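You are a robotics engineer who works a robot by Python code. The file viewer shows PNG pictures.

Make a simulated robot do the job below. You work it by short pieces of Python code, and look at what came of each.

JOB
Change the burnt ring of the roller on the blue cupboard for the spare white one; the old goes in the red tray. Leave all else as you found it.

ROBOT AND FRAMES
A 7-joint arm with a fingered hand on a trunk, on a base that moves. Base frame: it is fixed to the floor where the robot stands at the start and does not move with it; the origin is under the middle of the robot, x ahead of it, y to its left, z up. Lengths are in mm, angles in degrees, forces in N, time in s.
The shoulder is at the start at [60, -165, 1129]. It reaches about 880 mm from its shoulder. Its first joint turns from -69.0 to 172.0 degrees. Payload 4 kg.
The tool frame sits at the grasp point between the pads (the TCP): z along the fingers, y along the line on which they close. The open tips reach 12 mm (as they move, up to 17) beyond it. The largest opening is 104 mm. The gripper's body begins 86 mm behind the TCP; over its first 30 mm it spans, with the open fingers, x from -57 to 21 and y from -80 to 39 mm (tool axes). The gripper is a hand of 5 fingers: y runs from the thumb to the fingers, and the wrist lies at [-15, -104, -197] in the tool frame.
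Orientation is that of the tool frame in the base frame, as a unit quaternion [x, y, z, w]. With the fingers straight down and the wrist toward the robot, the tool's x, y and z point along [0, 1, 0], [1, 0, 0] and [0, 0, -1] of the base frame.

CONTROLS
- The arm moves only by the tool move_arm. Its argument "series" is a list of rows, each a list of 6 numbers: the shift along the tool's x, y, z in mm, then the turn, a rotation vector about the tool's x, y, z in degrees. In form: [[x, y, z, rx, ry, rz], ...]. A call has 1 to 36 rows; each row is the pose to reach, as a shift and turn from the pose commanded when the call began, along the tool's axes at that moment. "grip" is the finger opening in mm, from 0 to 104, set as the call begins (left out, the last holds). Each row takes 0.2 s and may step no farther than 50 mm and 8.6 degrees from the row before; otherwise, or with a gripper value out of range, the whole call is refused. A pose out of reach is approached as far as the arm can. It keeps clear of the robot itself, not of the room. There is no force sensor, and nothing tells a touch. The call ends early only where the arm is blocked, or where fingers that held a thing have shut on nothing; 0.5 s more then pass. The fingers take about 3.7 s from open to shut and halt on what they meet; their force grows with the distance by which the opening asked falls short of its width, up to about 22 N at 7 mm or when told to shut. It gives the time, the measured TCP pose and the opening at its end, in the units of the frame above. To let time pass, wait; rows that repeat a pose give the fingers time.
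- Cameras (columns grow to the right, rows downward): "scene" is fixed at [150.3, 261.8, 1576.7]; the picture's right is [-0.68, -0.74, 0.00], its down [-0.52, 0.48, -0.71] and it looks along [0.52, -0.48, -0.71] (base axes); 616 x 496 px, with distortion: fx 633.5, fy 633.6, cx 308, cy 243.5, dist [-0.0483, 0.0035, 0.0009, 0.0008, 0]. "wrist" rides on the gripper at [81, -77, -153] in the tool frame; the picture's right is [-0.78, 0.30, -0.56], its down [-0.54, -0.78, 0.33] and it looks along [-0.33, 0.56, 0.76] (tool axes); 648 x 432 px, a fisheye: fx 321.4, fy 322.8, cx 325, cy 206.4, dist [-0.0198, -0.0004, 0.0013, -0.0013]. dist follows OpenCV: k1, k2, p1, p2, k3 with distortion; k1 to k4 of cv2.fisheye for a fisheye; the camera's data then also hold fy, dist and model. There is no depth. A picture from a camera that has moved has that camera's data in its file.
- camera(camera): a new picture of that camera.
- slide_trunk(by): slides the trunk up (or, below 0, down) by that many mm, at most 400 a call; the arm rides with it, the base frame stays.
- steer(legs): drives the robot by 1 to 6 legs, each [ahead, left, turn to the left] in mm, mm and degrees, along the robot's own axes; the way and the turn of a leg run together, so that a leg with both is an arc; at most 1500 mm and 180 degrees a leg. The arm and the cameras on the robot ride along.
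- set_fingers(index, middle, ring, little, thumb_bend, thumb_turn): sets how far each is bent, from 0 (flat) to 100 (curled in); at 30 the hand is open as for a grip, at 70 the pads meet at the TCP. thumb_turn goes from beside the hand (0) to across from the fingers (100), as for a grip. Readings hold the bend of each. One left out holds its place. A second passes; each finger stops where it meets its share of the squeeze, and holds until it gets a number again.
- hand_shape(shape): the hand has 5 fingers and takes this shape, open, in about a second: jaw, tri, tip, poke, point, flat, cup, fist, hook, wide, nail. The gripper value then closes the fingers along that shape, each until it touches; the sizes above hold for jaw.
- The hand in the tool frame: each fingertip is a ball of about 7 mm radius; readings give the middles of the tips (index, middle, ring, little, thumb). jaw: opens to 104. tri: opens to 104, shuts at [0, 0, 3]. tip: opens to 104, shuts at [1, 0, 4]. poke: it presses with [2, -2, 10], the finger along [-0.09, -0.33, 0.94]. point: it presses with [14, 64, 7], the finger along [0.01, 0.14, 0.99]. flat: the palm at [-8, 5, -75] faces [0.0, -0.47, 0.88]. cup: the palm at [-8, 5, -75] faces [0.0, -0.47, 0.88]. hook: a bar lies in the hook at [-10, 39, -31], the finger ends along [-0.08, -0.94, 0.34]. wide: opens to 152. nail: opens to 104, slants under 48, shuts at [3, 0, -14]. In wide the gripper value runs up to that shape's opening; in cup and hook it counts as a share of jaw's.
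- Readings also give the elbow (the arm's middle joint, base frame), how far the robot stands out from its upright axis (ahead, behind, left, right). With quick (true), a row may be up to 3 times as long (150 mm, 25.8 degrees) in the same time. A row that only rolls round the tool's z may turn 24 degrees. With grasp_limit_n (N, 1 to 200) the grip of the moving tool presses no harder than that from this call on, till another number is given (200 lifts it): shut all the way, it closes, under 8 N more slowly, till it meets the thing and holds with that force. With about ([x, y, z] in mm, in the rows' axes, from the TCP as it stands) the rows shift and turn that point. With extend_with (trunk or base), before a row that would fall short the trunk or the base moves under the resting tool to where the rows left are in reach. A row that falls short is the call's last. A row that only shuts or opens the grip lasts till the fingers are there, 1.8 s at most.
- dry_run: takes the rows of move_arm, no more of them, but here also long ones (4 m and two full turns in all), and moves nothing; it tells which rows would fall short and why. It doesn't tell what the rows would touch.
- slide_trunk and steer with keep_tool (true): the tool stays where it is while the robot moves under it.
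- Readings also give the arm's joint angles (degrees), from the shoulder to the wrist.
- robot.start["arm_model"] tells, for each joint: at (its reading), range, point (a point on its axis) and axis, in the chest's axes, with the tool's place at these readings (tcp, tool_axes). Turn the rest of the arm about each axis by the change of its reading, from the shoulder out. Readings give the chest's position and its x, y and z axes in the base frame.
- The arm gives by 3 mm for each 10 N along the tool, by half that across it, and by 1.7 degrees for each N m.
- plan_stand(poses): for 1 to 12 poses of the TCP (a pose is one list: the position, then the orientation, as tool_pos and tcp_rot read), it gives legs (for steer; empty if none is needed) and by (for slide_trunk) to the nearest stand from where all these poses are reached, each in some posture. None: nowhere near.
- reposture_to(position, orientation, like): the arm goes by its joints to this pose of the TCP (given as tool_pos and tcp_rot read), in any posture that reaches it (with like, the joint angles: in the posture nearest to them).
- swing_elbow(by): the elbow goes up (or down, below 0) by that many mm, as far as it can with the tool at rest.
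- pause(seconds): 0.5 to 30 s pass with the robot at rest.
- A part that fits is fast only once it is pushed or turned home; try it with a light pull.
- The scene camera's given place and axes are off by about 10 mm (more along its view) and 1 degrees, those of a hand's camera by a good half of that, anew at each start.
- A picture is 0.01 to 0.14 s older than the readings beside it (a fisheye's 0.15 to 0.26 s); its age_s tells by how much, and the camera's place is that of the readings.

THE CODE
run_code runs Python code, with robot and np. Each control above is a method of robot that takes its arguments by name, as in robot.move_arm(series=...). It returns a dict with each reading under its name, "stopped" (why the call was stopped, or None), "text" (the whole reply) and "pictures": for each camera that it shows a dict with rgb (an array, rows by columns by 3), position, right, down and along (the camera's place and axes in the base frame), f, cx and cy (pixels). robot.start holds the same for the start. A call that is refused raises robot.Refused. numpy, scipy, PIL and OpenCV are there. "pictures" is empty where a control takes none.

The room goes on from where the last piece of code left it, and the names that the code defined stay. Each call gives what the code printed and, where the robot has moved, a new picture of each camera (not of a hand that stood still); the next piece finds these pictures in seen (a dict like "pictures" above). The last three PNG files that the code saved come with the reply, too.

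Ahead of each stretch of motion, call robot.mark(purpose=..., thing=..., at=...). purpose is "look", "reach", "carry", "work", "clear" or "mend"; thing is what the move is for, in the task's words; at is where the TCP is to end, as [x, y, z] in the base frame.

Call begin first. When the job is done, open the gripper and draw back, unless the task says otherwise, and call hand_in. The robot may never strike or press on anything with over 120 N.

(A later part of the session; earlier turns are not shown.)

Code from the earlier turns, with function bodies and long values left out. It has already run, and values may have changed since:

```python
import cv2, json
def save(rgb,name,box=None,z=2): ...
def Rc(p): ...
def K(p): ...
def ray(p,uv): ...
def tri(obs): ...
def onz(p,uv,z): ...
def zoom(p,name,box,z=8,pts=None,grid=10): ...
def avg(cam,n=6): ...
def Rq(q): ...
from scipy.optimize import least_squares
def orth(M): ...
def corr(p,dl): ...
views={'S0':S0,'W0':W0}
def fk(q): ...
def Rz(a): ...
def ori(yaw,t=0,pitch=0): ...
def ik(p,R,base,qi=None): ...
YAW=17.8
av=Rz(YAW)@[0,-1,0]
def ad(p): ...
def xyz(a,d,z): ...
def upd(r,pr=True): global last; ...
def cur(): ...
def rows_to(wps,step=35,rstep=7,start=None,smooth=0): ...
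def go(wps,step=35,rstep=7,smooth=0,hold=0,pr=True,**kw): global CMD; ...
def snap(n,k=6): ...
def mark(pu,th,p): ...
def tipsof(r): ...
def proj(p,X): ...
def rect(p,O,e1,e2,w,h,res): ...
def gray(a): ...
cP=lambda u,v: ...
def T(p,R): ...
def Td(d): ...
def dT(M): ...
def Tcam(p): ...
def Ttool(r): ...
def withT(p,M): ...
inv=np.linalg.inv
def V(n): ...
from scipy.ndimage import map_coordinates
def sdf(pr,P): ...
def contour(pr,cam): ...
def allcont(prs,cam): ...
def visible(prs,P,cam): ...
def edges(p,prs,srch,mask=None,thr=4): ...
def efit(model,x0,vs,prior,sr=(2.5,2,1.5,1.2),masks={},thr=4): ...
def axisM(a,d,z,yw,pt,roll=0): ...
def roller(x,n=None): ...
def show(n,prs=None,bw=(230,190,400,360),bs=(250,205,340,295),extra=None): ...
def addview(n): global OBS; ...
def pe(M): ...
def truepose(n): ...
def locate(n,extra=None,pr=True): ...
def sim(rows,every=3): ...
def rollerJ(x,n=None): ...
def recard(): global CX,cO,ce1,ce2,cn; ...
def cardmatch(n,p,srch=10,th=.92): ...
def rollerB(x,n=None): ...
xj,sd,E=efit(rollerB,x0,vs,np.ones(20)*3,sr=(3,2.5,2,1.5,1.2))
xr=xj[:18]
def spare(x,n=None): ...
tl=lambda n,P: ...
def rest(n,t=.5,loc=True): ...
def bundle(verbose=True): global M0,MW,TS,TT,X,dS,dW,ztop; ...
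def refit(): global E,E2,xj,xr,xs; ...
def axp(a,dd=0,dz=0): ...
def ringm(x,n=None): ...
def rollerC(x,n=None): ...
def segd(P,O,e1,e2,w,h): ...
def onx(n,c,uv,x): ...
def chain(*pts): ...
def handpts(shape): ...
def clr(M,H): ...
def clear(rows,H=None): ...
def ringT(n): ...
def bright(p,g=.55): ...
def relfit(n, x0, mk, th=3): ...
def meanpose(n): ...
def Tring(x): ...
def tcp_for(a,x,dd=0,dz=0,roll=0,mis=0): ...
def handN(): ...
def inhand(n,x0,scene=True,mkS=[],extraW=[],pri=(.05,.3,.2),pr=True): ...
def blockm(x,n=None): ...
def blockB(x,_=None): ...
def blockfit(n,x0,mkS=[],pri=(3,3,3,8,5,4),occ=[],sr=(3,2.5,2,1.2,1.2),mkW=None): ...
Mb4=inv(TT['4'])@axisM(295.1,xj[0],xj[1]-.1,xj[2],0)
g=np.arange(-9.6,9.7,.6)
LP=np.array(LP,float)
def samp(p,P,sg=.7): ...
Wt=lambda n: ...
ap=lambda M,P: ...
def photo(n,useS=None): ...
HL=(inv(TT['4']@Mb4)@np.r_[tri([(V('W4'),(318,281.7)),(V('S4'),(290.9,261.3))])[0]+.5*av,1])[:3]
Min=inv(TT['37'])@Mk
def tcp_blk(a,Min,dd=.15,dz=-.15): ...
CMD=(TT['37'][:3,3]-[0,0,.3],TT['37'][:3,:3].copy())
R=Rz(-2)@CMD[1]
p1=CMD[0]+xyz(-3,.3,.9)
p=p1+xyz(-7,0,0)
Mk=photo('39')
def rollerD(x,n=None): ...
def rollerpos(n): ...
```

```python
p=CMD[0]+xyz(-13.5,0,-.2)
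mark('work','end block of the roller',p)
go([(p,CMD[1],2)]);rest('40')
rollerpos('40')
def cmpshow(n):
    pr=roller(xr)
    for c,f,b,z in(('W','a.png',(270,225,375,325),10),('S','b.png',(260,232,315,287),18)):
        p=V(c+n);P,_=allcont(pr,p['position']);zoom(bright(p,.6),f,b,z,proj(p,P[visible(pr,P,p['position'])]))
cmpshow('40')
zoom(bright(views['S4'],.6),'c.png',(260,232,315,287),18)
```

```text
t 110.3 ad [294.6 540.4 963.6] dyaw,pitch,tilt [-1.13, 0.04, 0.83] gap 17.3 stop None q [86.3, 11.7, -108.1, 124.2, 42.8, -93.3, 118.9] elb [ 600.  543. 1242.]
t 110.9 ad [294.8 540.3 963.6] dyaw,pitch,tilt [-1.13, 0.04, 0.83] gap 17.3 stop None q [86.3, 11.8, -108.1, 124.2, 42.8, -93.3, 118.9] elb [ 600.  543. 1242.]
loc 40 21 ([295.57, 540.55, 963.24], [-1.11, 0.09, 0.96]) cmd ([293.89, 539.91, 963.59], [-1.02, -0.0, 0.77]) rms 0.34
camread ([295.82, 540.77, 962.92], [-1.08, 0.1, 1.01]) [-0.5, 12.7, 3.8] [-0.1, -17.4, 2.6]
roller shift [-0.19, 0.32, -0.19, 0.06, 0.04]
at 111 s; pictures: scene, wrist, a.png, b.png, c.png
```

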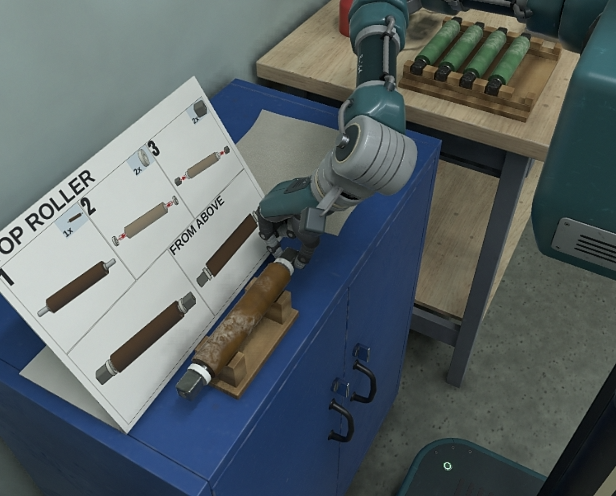

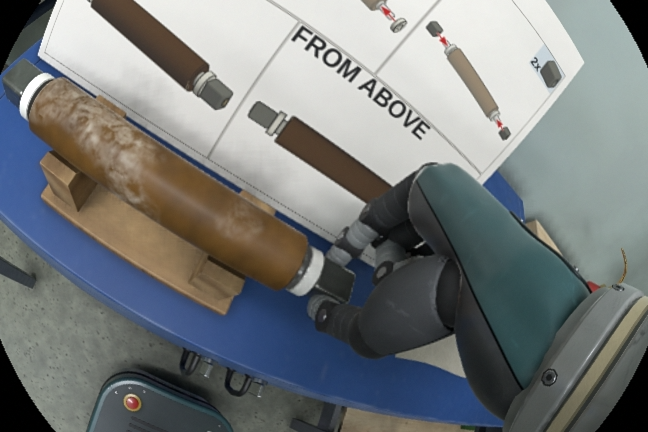

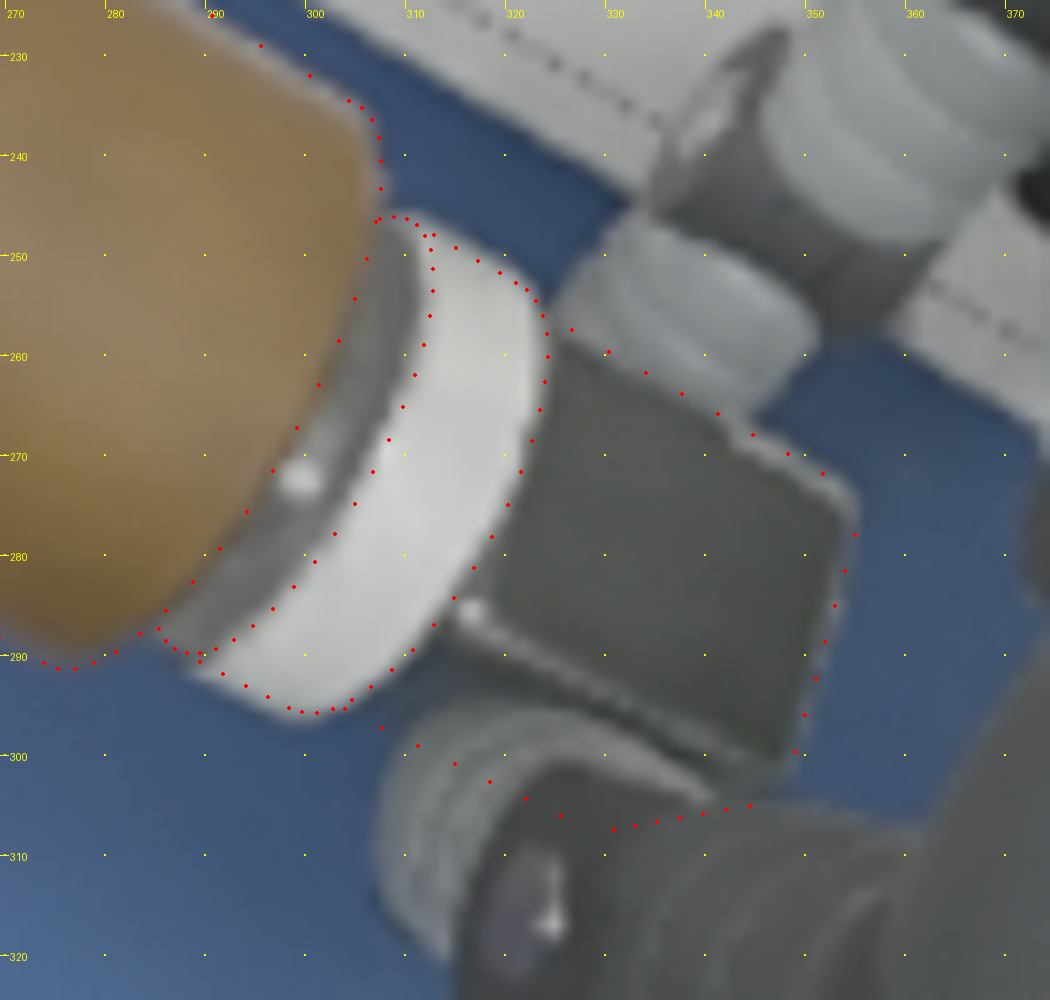

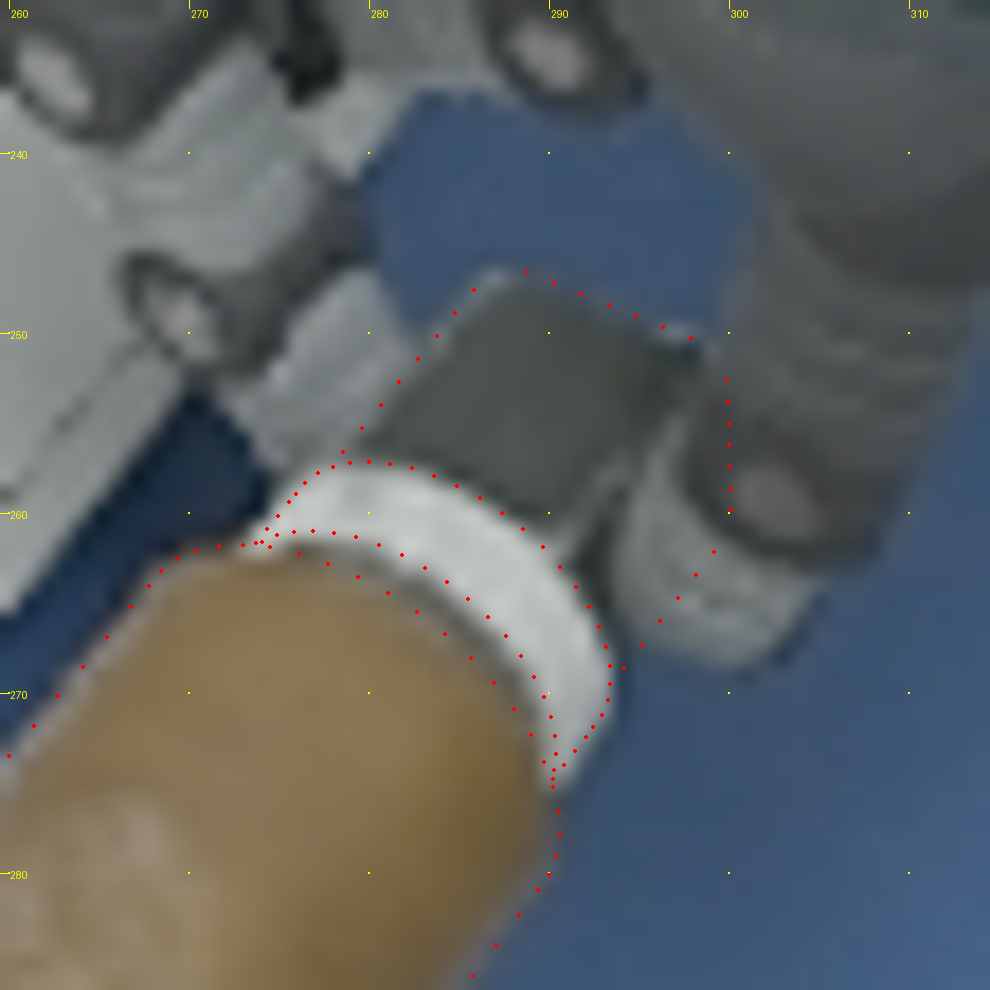

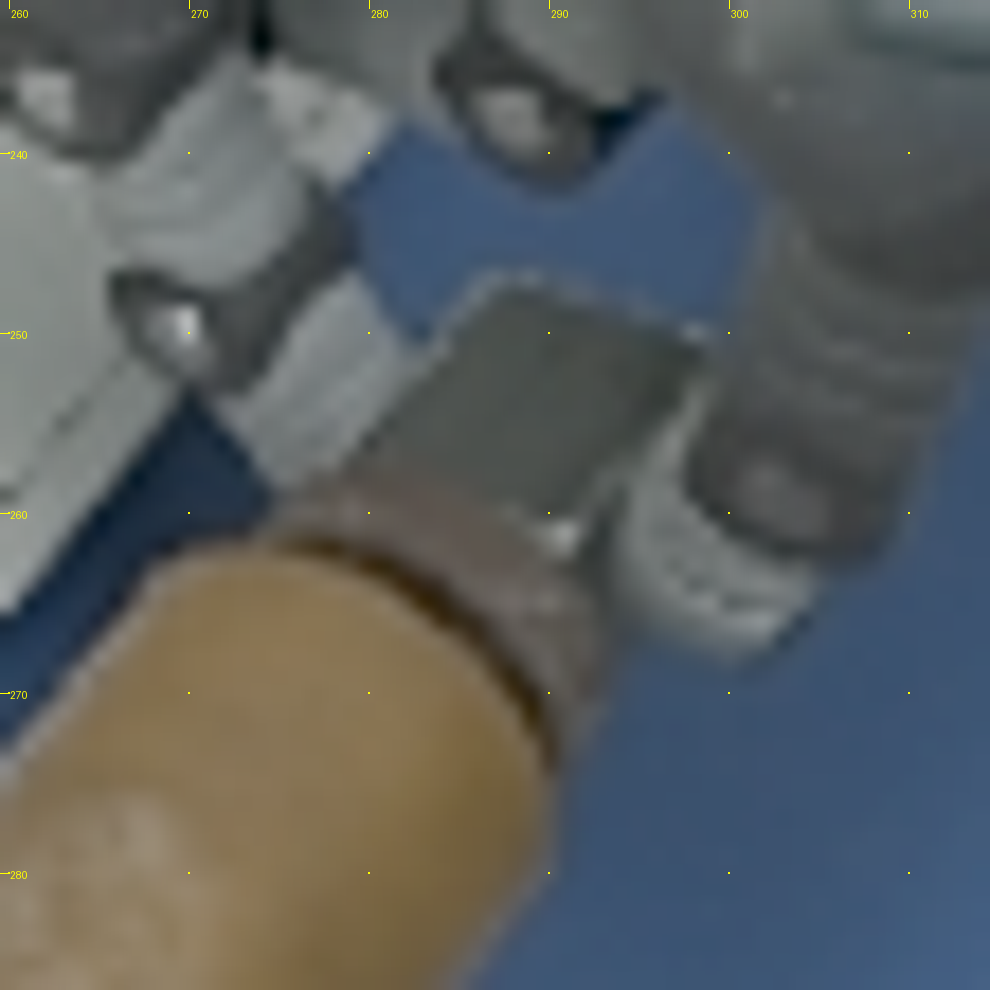

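```python
p=CMD[0]+xyz(-3,0,0)
mark('work','end block of the roller',p)
go([(p,CMD[1],1.2)]);rest('41')
rollerpos('41');cmpshow('41')
def shift(a,b,box):
    A=cv2.cvtColor(views[a]['rgb'],cv2.COLOR_RGB2GRAY).astype(np.float32);B=cv2.cvtColor(views[b]['rgb'],cv2.COLOR_RGB2GRAY).astype(np.float32)
    W=np.array([[1,0,box[0]],[0,1,box[1]]],np.float32)
    _,W=cv2.findTransformECC(A[box[1]:box[3],box[0]:box[2]],B,W,cv2.MOTION_TRANSLATION,(3,100,1e-6),None,1);return (W[:,2]-box[:2]).round(2).tolist()
print('left end',shift('S40','S41',(174,358,212,400)),shift('S4','S41',(174,358,212,400)),'block',shift('S40','S41',(284,244,297,256)),shift('S4','S41',(284,244,297,256)))
```

```text
t 112.5 ad [293.8 540.  963.8] dyaw,pitch,tilt [-1.13, 0.13, 0.76] gap 17.9 stop None q [86.2, 11.2, -107.9, 123.8, 43.0, -93.6, 118.9] elb [ 599.  544. 1239.]
t 113.0 ad [293.8 540.1 963.9] dyaw,pitch,tilt [-1.13, 0.13, 0.76] gap 17.9 stop None q [86.2, 11.3, -107.9, 123.8, 43.0, -93.6, 118.8] elb [ 599.  544. 1239.]
loc 41 21 ([293.78, 540.08, 963.51], [-1.14, 0.16, 0.83]) cmd ([290.89, 539.91, 963.59], [-1.02, -0.0, 0.77]) rms 0.38
camread ([292.9, 541.17, 964.24], [-1.04, 0.08, 0.86]) [1.2, 13.6, 4.3] [-0.7, -17.1, 3.1]
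roller shift [-0.16, 0.21, 0.07, 0.05, 0.06]
left end [0.0, 0.03] [-0.1, 0.11] block [-0.11, -0.06] [-0.15, 0.08]
at 113 s; pictures: scene, wrist, a.png, b.png
```

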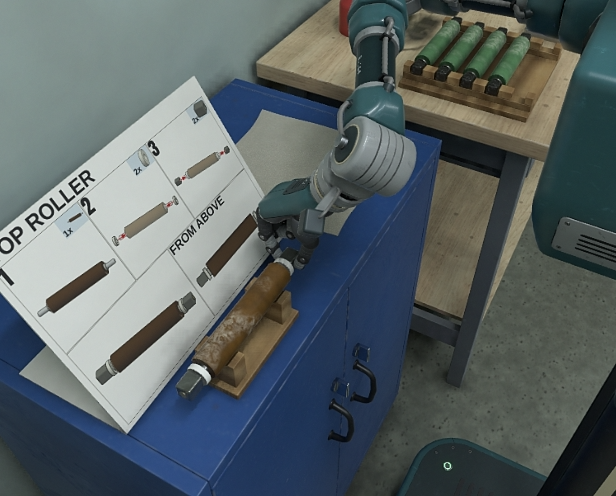

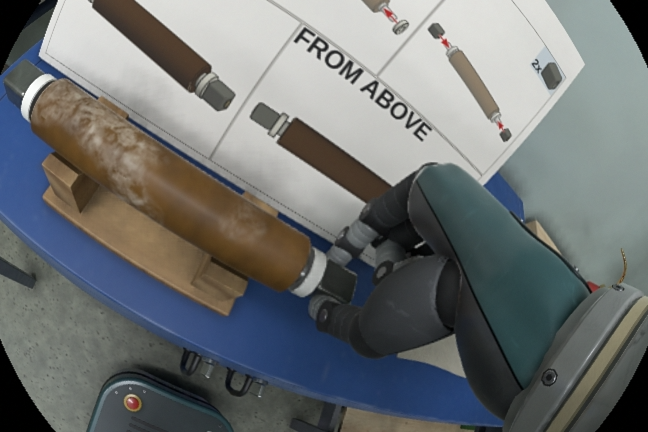

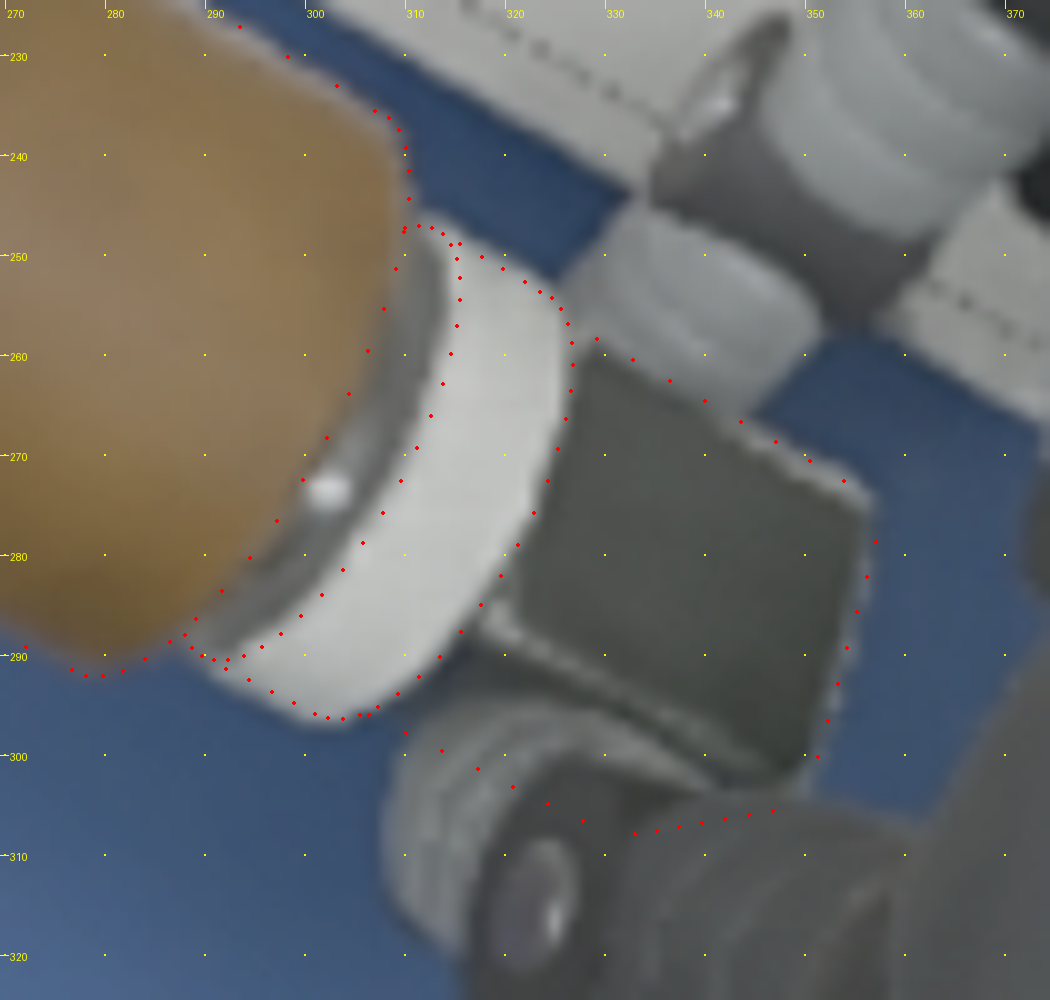

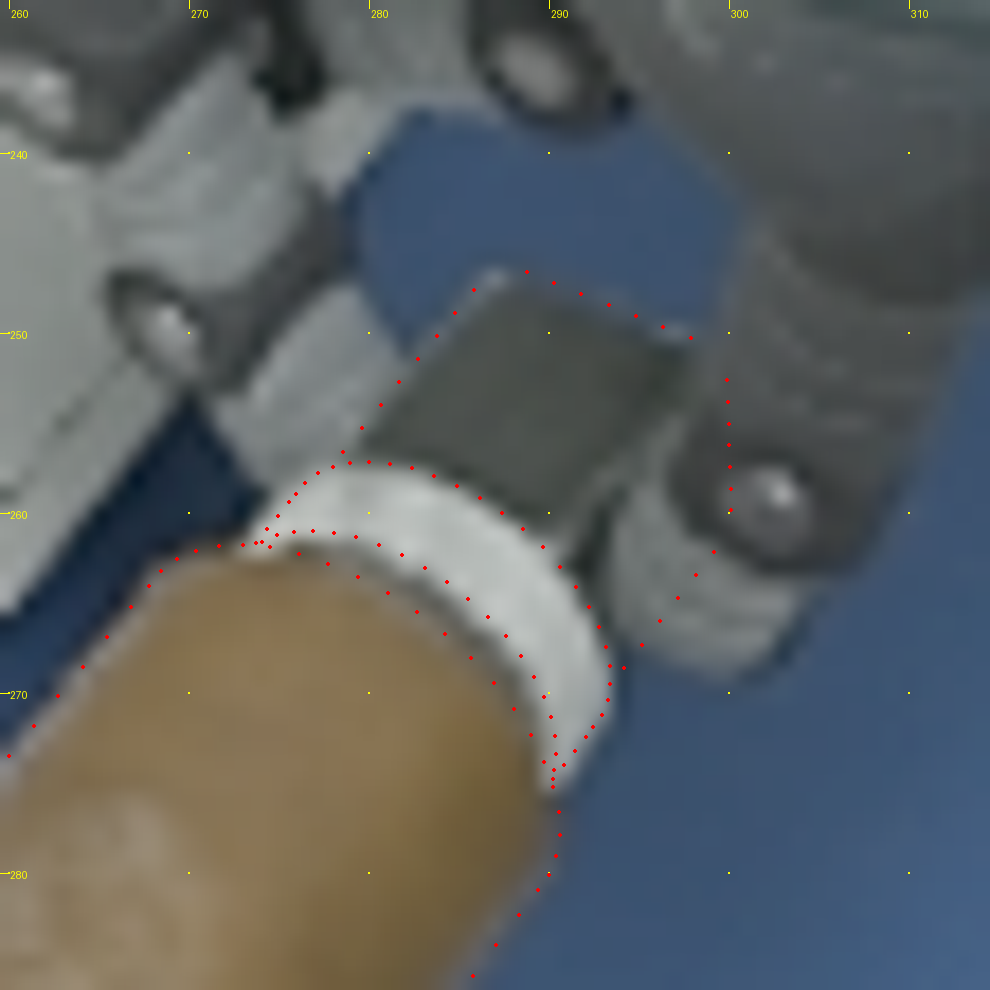

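```python
p=CMD[0]+xyz(6.3,0,0)
mark('work','end block of the roller',p)
go([(p,CMD[1],1.6)]);rest('42')
rollerpos('42');cmpshow('42')
print('left end',shift('S41','S42',(174,358,212,400)),'block',shift('S41','S42',(284,244,297,256)),shift('S4','S42',(284,244,297,256)))
```

```text
t 114.3 ad [297.7 540.3 963.9] dyaw,pitch,tilt [-1.13, 0.18, 1.01] gap 18.5 stop None q [86.3, 12.4, -108.1, 124.7, 42.6, -93.2, 118.7] elb [ 605.  544. 1239.]
t 114.9 ad [298.2 540.4 963.9] dyaw,pitch,tilt [-1.22, 0.18, 1.01] gap 17.7 stop None q [86.3, 12.4, -108.1, 124.7, 42.6, -93.2, 118.7] elb [ 605.  544. 1239.]
loc 42 21 ([298.03, 540.14, 963.6], [-1.04, 0.19, 0.99]) cmd ([297.19, 539.91, 963.59], [-1.02, -0.0, 0.77]) rms 0.38
camread ([298.63, 540.75, 964.05], [-0.96, 0.16, 1.0]) [1.2, 13.6, 4.3] [2.0, -16.8, 3.7]
roller shift [-0.2, 0.2, 0.09, 0.03, 0.08]
left end [-0.0, -0.03] block [0.62, -0.5] [0.58, -0.41]
at 115 s; pictures: scene, wrist, a.png, b.png
```

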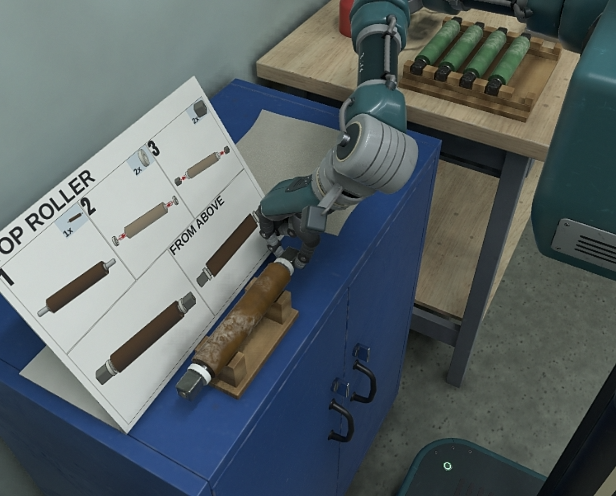

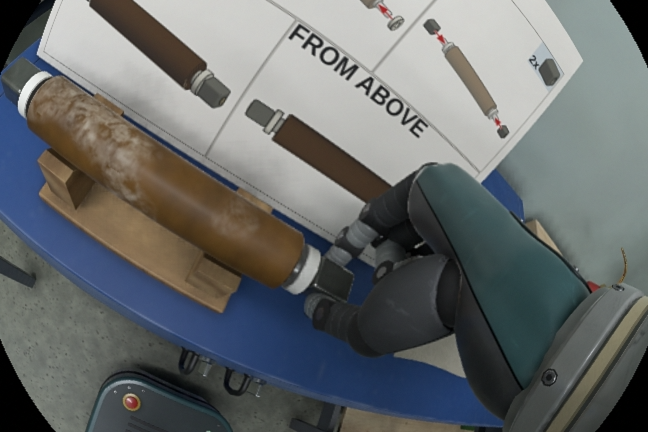

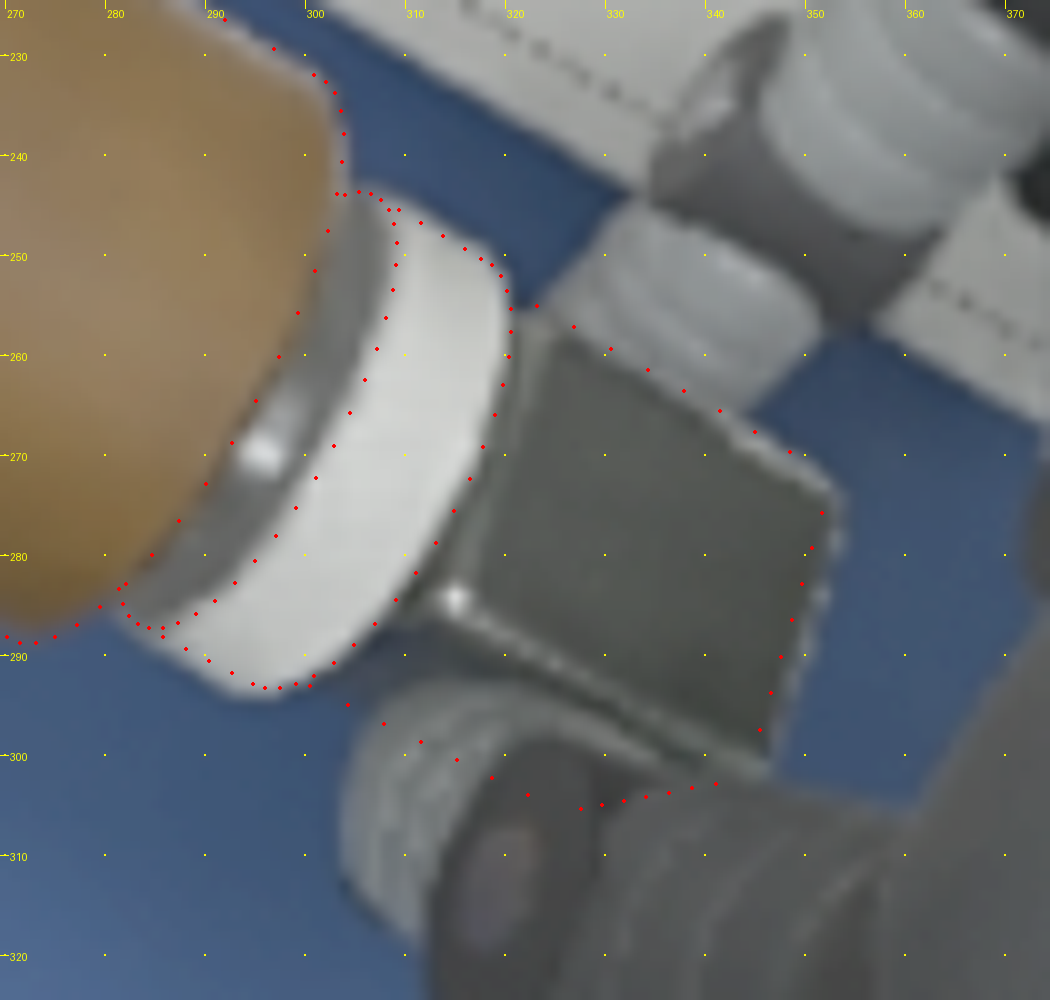

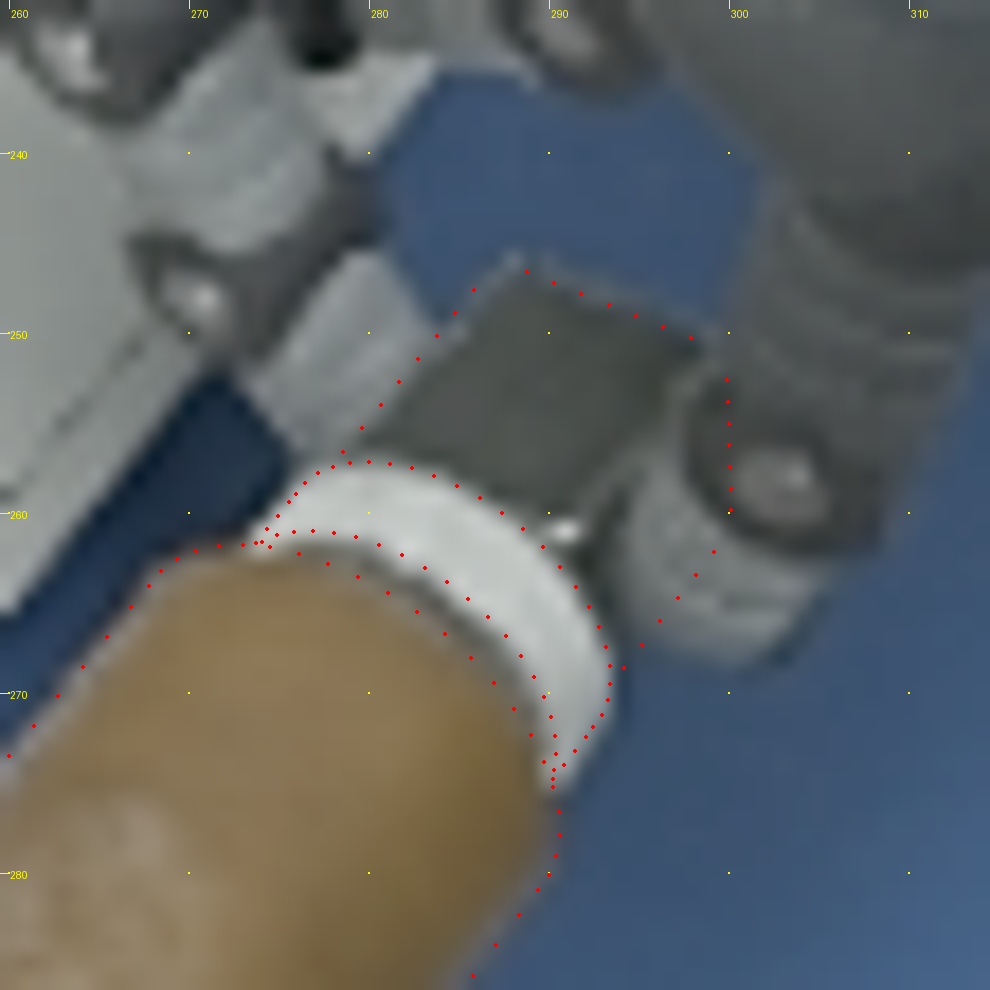

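```python
p=CMD[0]+xyz(-9.7,0,0)
mark('work','end block of the roller',p)
go([(p,CMD[1],1.4)],grip=0,grasp_limit_n=20);rest('43')
rollerpos('43');cmpshow('43')
print('left end',shift('S41','S43',(174,358,212,400)),'block',shift('S41','S43',(284,244,297,256)),'cradle',shift('S0','S43',(222,362,255,402)))
```

```text
t 116.7 ad [291.9 540.5 964.8] dyaw,pitch,tilt [-1.29, 0.14, 0.76] gap 16.0 stop None q [85.9, 10.8, -107.6, 123.4, 43.1, -94.1, 118.7] elb [ 599.  544. 1237.]
t 117.2 ad [291.6 540.3 964.9] dyaw,pitch,tilt [-1.22, -0.02, 0.73] gap 15.5 stop None q [85.9, 10.7, -107.6, 123.4, 43.1, -94.1, 118.7] elb [ 596.  545. 1236.]
loc 43 21 ([292.05, 540.09, 963.14], [-1.26, 0.06, 0.74]) cmd ([287.49, 539.91, 963.59], [-1.02, -0.0, 0.77]) rms 0.49
camread ([292.6, 540.68, 962.98], [-1.23, 0.08, 0.69]) [1.0, 13.9, 4.7] [-1.5, -15.8, 2.4]
roller shift [-0.1, 0.31, -0.11, 0.09, 0.05]
left end [-0.03, 0.01] block [-0.13, 0.03] cradle [-0.02, 0.0]
at 117 s; pictures: scene, wrist, a.png, b.png
```

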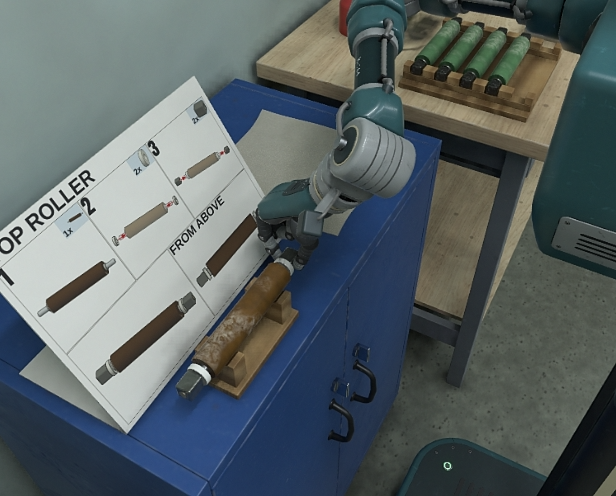

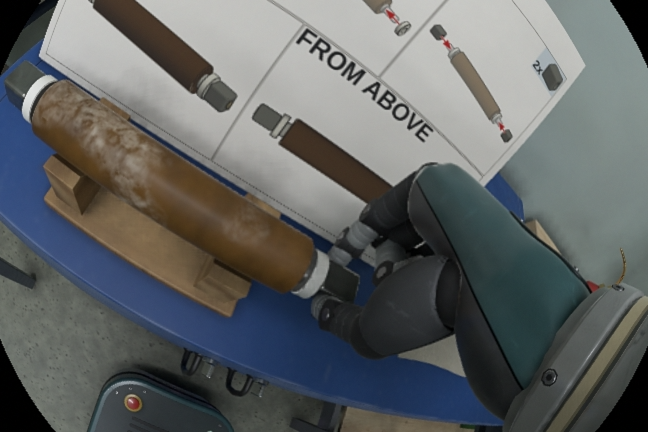

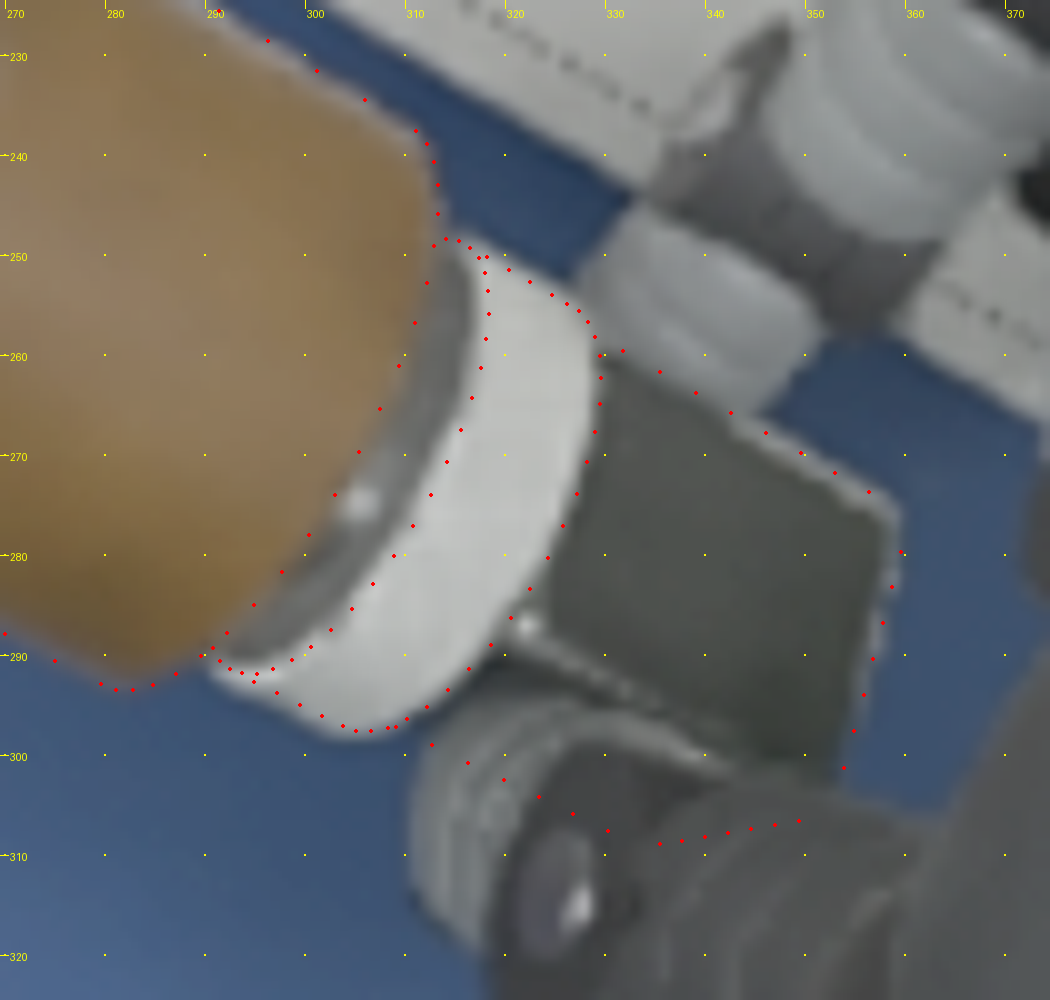

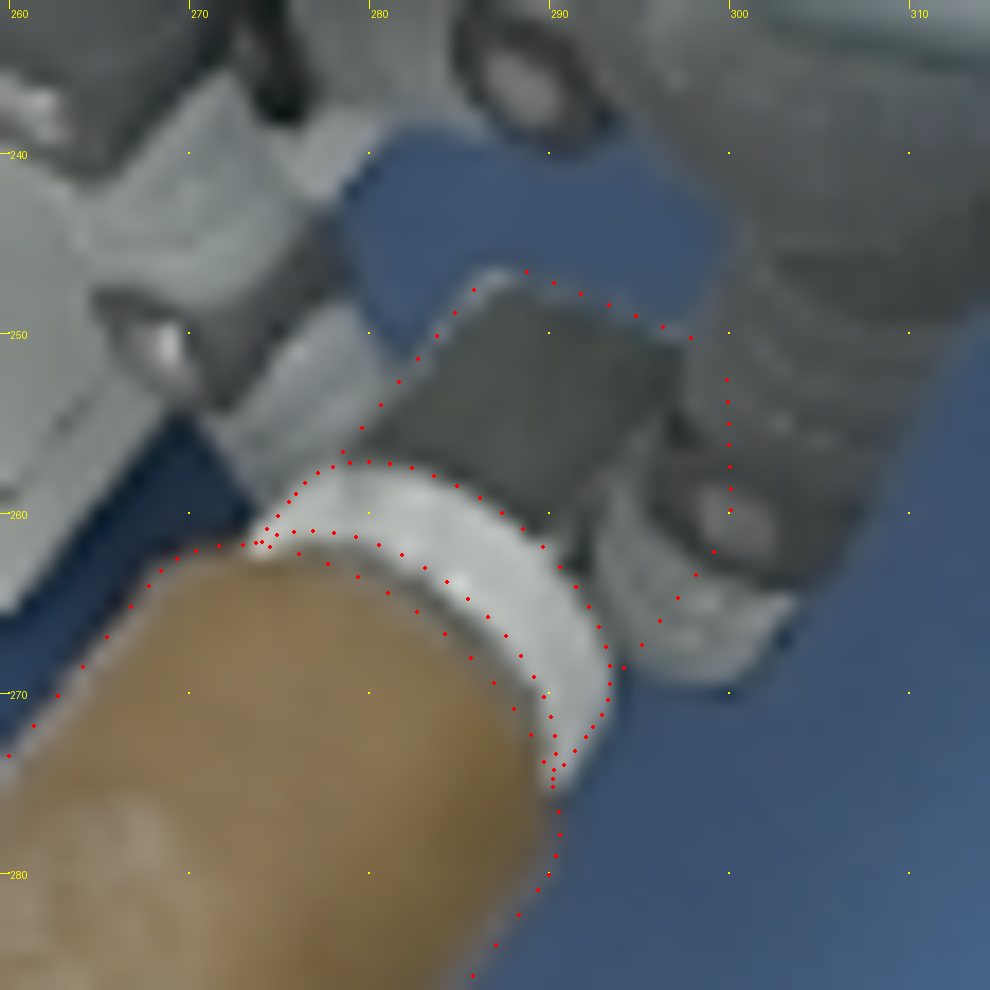

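```python
pf=xyz(400,470,1060)
mark('clear','end block of the roller',pf)
go([(CMD[0]+xyz(3,0,0),CMD[1],1.5)],grip=42,hold=6,grasp_limit_n=200);rest('44')
rollerpos('44');cmpshow('44')
print('block vs start',shift('S3','S44',(284,244,300,256)),shift('S0','S44',(284,244,300,256)))
```

```text
t 119.3 ad [292.3 540.1 965.1] dyaw,pitch,tilt [-0.97, 0.18, 1.01] gap 43.1 stop None q [85.9, 11.3, -107.6, 124.0, 42.8, -93.8, 118.7] elb [ 598.  547. 1236.]
t 119.8 ad [292.2 540.1 965.1] dyaw,pitch,tilt [-0.97, 0.11, 0.92] gap 43.1 stop None q [85.9, 11.3, -107.6, 124.0, 42.8, -93.8, 118.7] elb [ 598.  547. 1236.]
loc 44 21 ([292.4, 539.71, 963.52], [-1.1, 0.11, 0.95]) cmd ([290.49, 539.91, 963.59], [-1.02, -0.0, 0.77]) rms 0.52
camread ([291.2, 540.3, 963.33], [-1.05, 0.07, 0.96]) [0.5, 27.7, 3.8] [-0.4, -29.2, 2.4]
roller shift [-0.17, 0.25, -0.02, 0.04, 0.07]
Traceback (most recent call last):
  File "code83", line 6, in <module>
    print('block vs start',shift('S3','S44',(284,244,300,256)),shift('S0','S44',(284,244,300,256)))
                           ~~~~~^^^^^^^^^^^^^^^^^^^^^^^^^^^^^^
  File "code80", line 9, in shift
    _,W=cv2.findTransformECC(A[box[1]:box[3],box[0]:box[2]],B,W,cv2.MOTION_TRANSLATION,(3,100,1e-6),None,1);return (W[:,2]-box[:2]).round(2).tolist()
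        ~~~~~~~~~~~~~~~~~~~~^^^^^^^^^^^^^^^^^^^^^^^^^^^^^^^^^^^^^^^^^^^^^^^^^^^^^^^^^^^^^^^^^^^^^^^^^^^^^^^
cv2.error: OpenCV(4.12.0) /io/opencv/modules/video/src/ecc.cpp:589: error: (-7:Iterations do not converge) The algorithm stopped before its convergence. The correlation is going to be minimized. Images may be uncorrelated or non-overlapped in function 'findTransformECC'
at 120 s; pictures: scene, wrist, a.png, b.png
```

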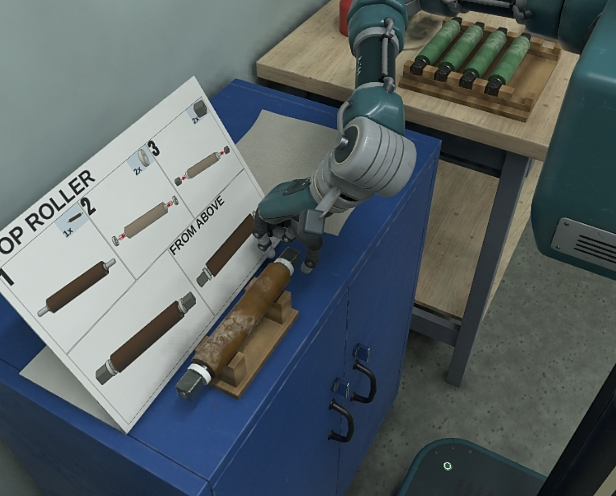

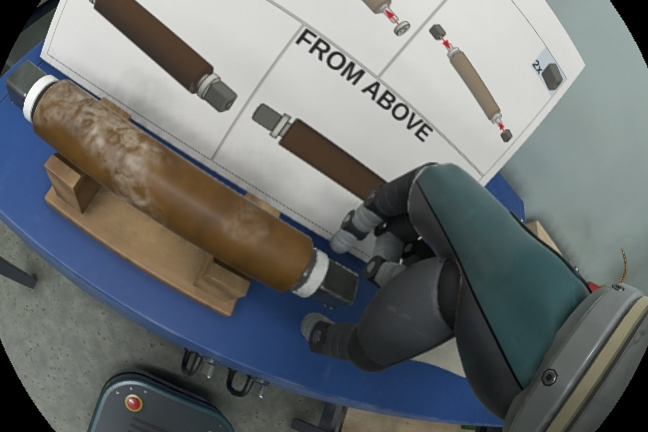

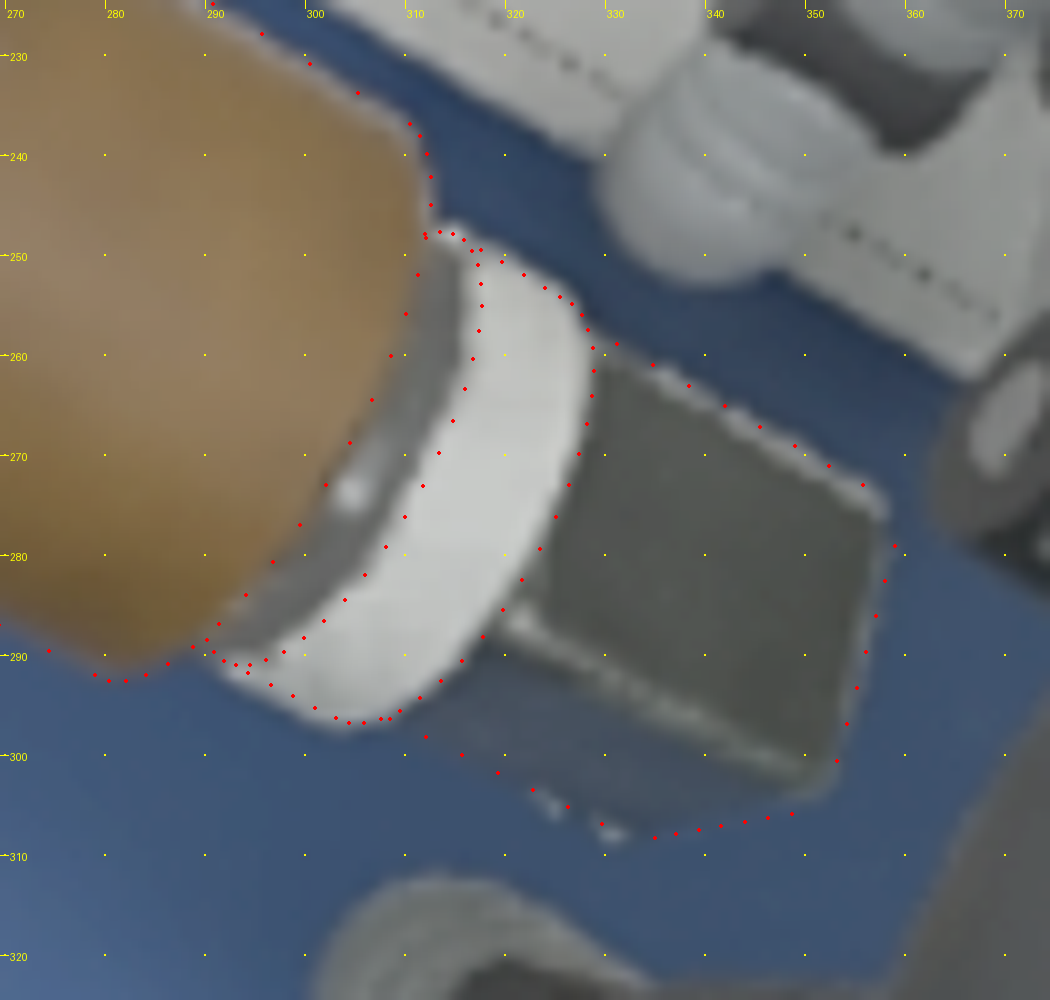

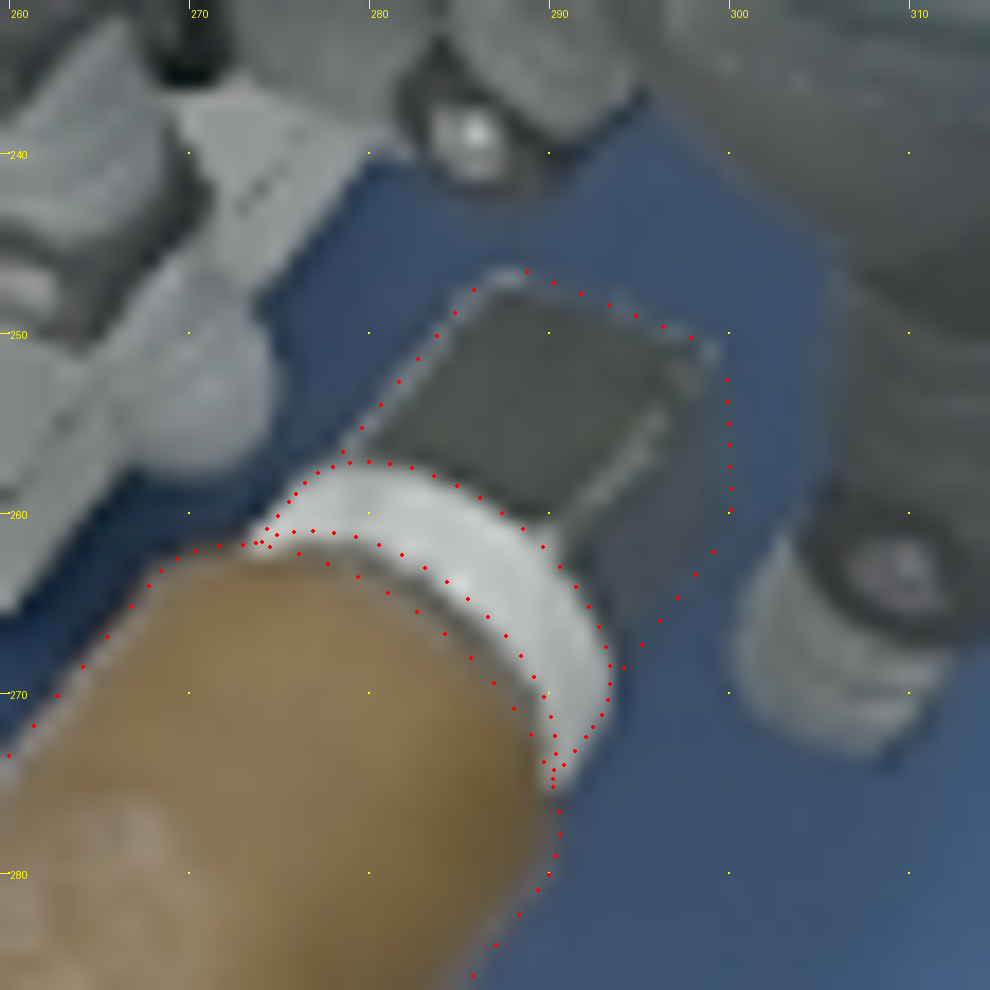

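```python
import inspect
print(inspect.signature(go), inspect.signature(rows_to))
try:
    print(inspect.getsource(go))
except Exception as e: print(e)
print(CMD[0], ad(CMD[0]))
wp=[(CMD[0]+xyz(3,0,40),CMD[1],15),(xyz(400,510,1050),ori(YAW,20))]
print(xyz(3,0,40), xyz(0,0,0))
rows=rows_to(wp)
print(len(rows))
r=robot.dry_run(series=rows)
print(r['text'])
try:
    print(clear(rows))
except Exception as e: print('clear',e)
```

```text
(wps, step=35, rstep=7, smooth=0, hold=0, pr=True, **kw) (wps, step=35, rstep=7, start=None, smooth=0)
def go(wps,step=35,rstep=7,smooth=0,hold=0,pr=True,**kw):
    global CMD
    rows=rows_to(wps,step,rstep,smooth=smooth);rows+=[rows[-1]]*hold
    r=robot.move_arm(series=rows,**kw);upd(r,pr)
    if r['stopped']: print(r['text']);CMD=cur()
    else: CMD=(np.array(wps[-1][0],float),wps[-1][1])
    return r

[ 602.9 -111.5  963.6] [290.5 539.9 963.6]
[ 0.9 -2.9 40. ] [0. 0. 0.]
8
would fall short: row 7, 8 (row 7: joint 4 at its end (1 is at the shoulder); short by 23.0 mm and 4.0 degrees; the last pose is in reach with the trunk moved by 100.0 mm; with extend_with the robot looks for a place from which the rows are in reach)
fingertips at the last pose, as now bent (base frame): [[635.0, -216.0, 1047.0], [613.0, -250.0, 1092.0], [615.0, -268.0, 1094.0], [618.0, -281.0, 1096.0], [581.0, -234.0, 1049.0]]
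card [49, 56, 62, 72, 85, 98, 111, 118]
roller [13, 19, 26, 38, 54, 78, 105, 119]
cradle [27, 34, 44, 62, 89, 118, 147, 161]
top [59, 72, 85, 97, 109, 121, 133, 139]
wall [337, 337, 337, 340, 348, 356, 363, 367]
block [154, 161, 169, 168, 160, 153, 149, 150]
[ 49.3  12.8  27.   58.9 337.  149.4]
at 120 s; pictures: scene, wrist
```

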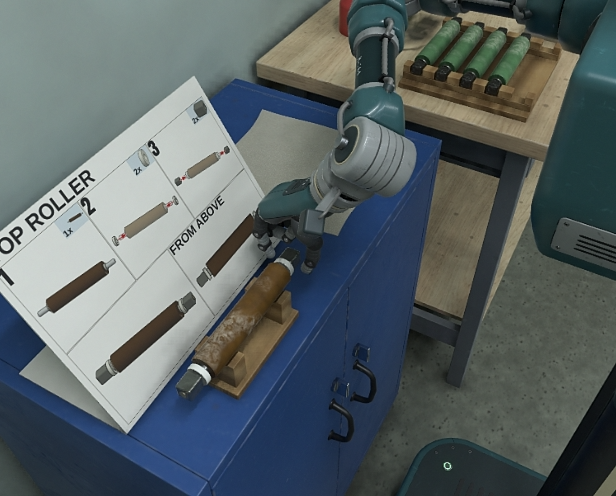

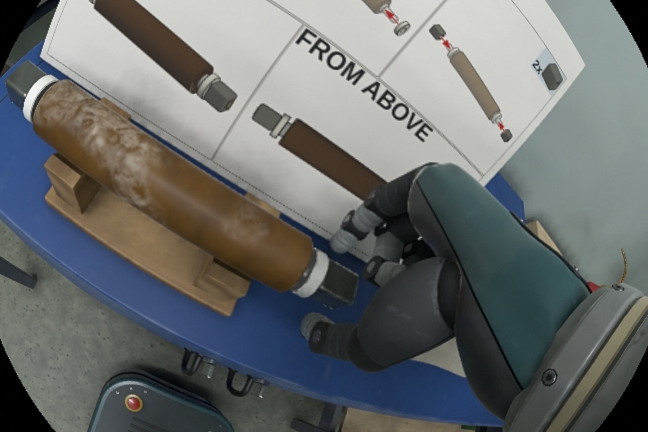

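```python
for p,t in [((400,540,1050),20),((380,550,1050),10),((360,550,1060),10),((400,560,1050),10),((340,545,1060),5),((380,540,1040),5),((400,540,1030),0),((380,550,1070),15)]:
    wp=[(CMD[0]+xyz(3,0,40),CMD[1],15),(xyz(*p),ori(YAW,t))]
    rows=rows_to(wp,smooth=1)
    r=robot.dry_run(series=rows)
    print(p,t,len(rows),r['text'].split('\n')[0][:200])
```

```text
(400, 540, 1050) 20 7 would fall short: row 7 (row 7: joint 4 at its end (1 is at the shoulder); short by 8.0 mm and 1.0 degrees; the last pose is in reach with the trunk moved by 50.0 mm; with extend_with the robot looks 
(380, 550, 1050) 10 7 every row is in reach
(360, 550, 1060) 10 7 every row is in reach
(400, 560, 1050) 10 8 every row is in reach
(340, 545, 1060) 5 6 every row is in reach
(380, 540, 1040) 5 7 every row is in reach
(400, 540, 1030) 0 7 every row is in reach
(380, 550, 1070) 15 7 every row is in reach
at 120 s; pictures: scene, wrist
```

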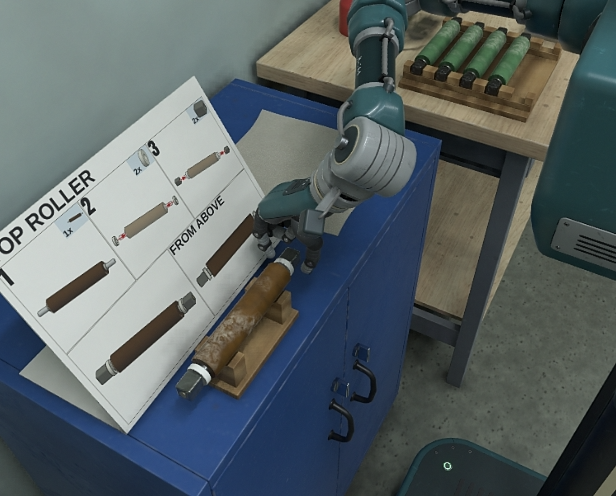

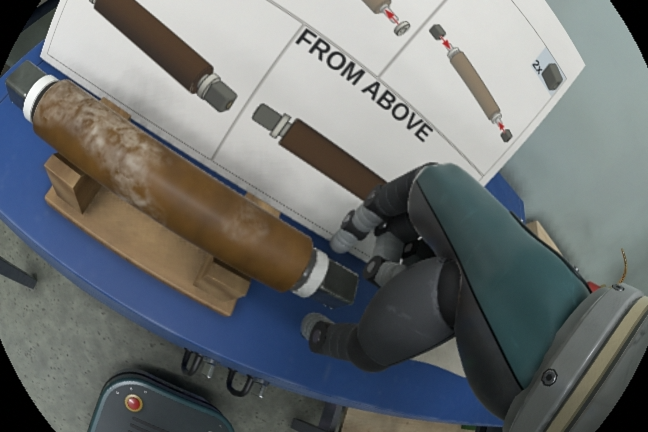

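```python
pf=xyz(380,550,1070)
wp=[(CMD[0]+xyz(3,0,40),CMD[1],15),(pf,ori(YAW,15))]
rows=rows_to(wp,smooth=1)
c=clear(rows)
assert min(c)>8
mark('clear','end block of the roller',pf)
r=go(wp,smooth=1)
print(r['text'])
```

```text
card [51, 57, 64, 72, 80, 87, 92]
roller [14, 20, 32, 49, 74, 101, 121]
cradle [28, 36, 51, 76, 108, 137, 158]
top [61, 74, 90, 108, 128, 146, 159]
wall [337, 337, 336, 335, 332, 329, 327]
block [155, 162, 168, 167, 162, 159, 160]
t 121.7 ad [ 381.   549.8 1071.7] dyaw,pitch,tilt [0.03, 0.14, 14.83] gap 43.1 stop None q [94.5, 41.9, -96.9, 141.3, 49.5, -80.0, 109.5] elb [ 762.  474. 1291.]
clock: 121.7
tool_pos: [640.0, -194.7, 1071.7]
tcp_rot: [0.584, 0.801, 0.075, -0.105]
finger_gap: 43.1
shape: tip
bend: [53.0, 93.0, 95.0, 96.0, 52.0, 100.0]
fingertips: [[0.5, 27.7, 3.8], [-8.9, -3.9, -46.7], [-25.1, -6.7, -55.0], [-35.7, -8.2, -62.2], [-0.4, -29.2, 2.4]]
joint angles: [94.5, 41.9, -96.9, 141.3, 49.5, -80.0, 109.5]
elbow: [684.6, -580.2, 1291.2]
joints allow a turn about the tool's z of: [70.0, -60.0]
trunk travel left (down, up): [-763.0, 147.0]
robot x, y, heading: [259.9, -322.1, 17.4]
stands out: [452.0, 240.0, 240.0, 447.0]
chest position: [262.3, -320.9, 1270.1]
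chest axes: [[0.953, 0.3028, -0.0021], [-0.3028, 0.953, 0.0023], [0.0027, -0.0015, 1.0]]
at 122 s; pictures: scene, wrist
```

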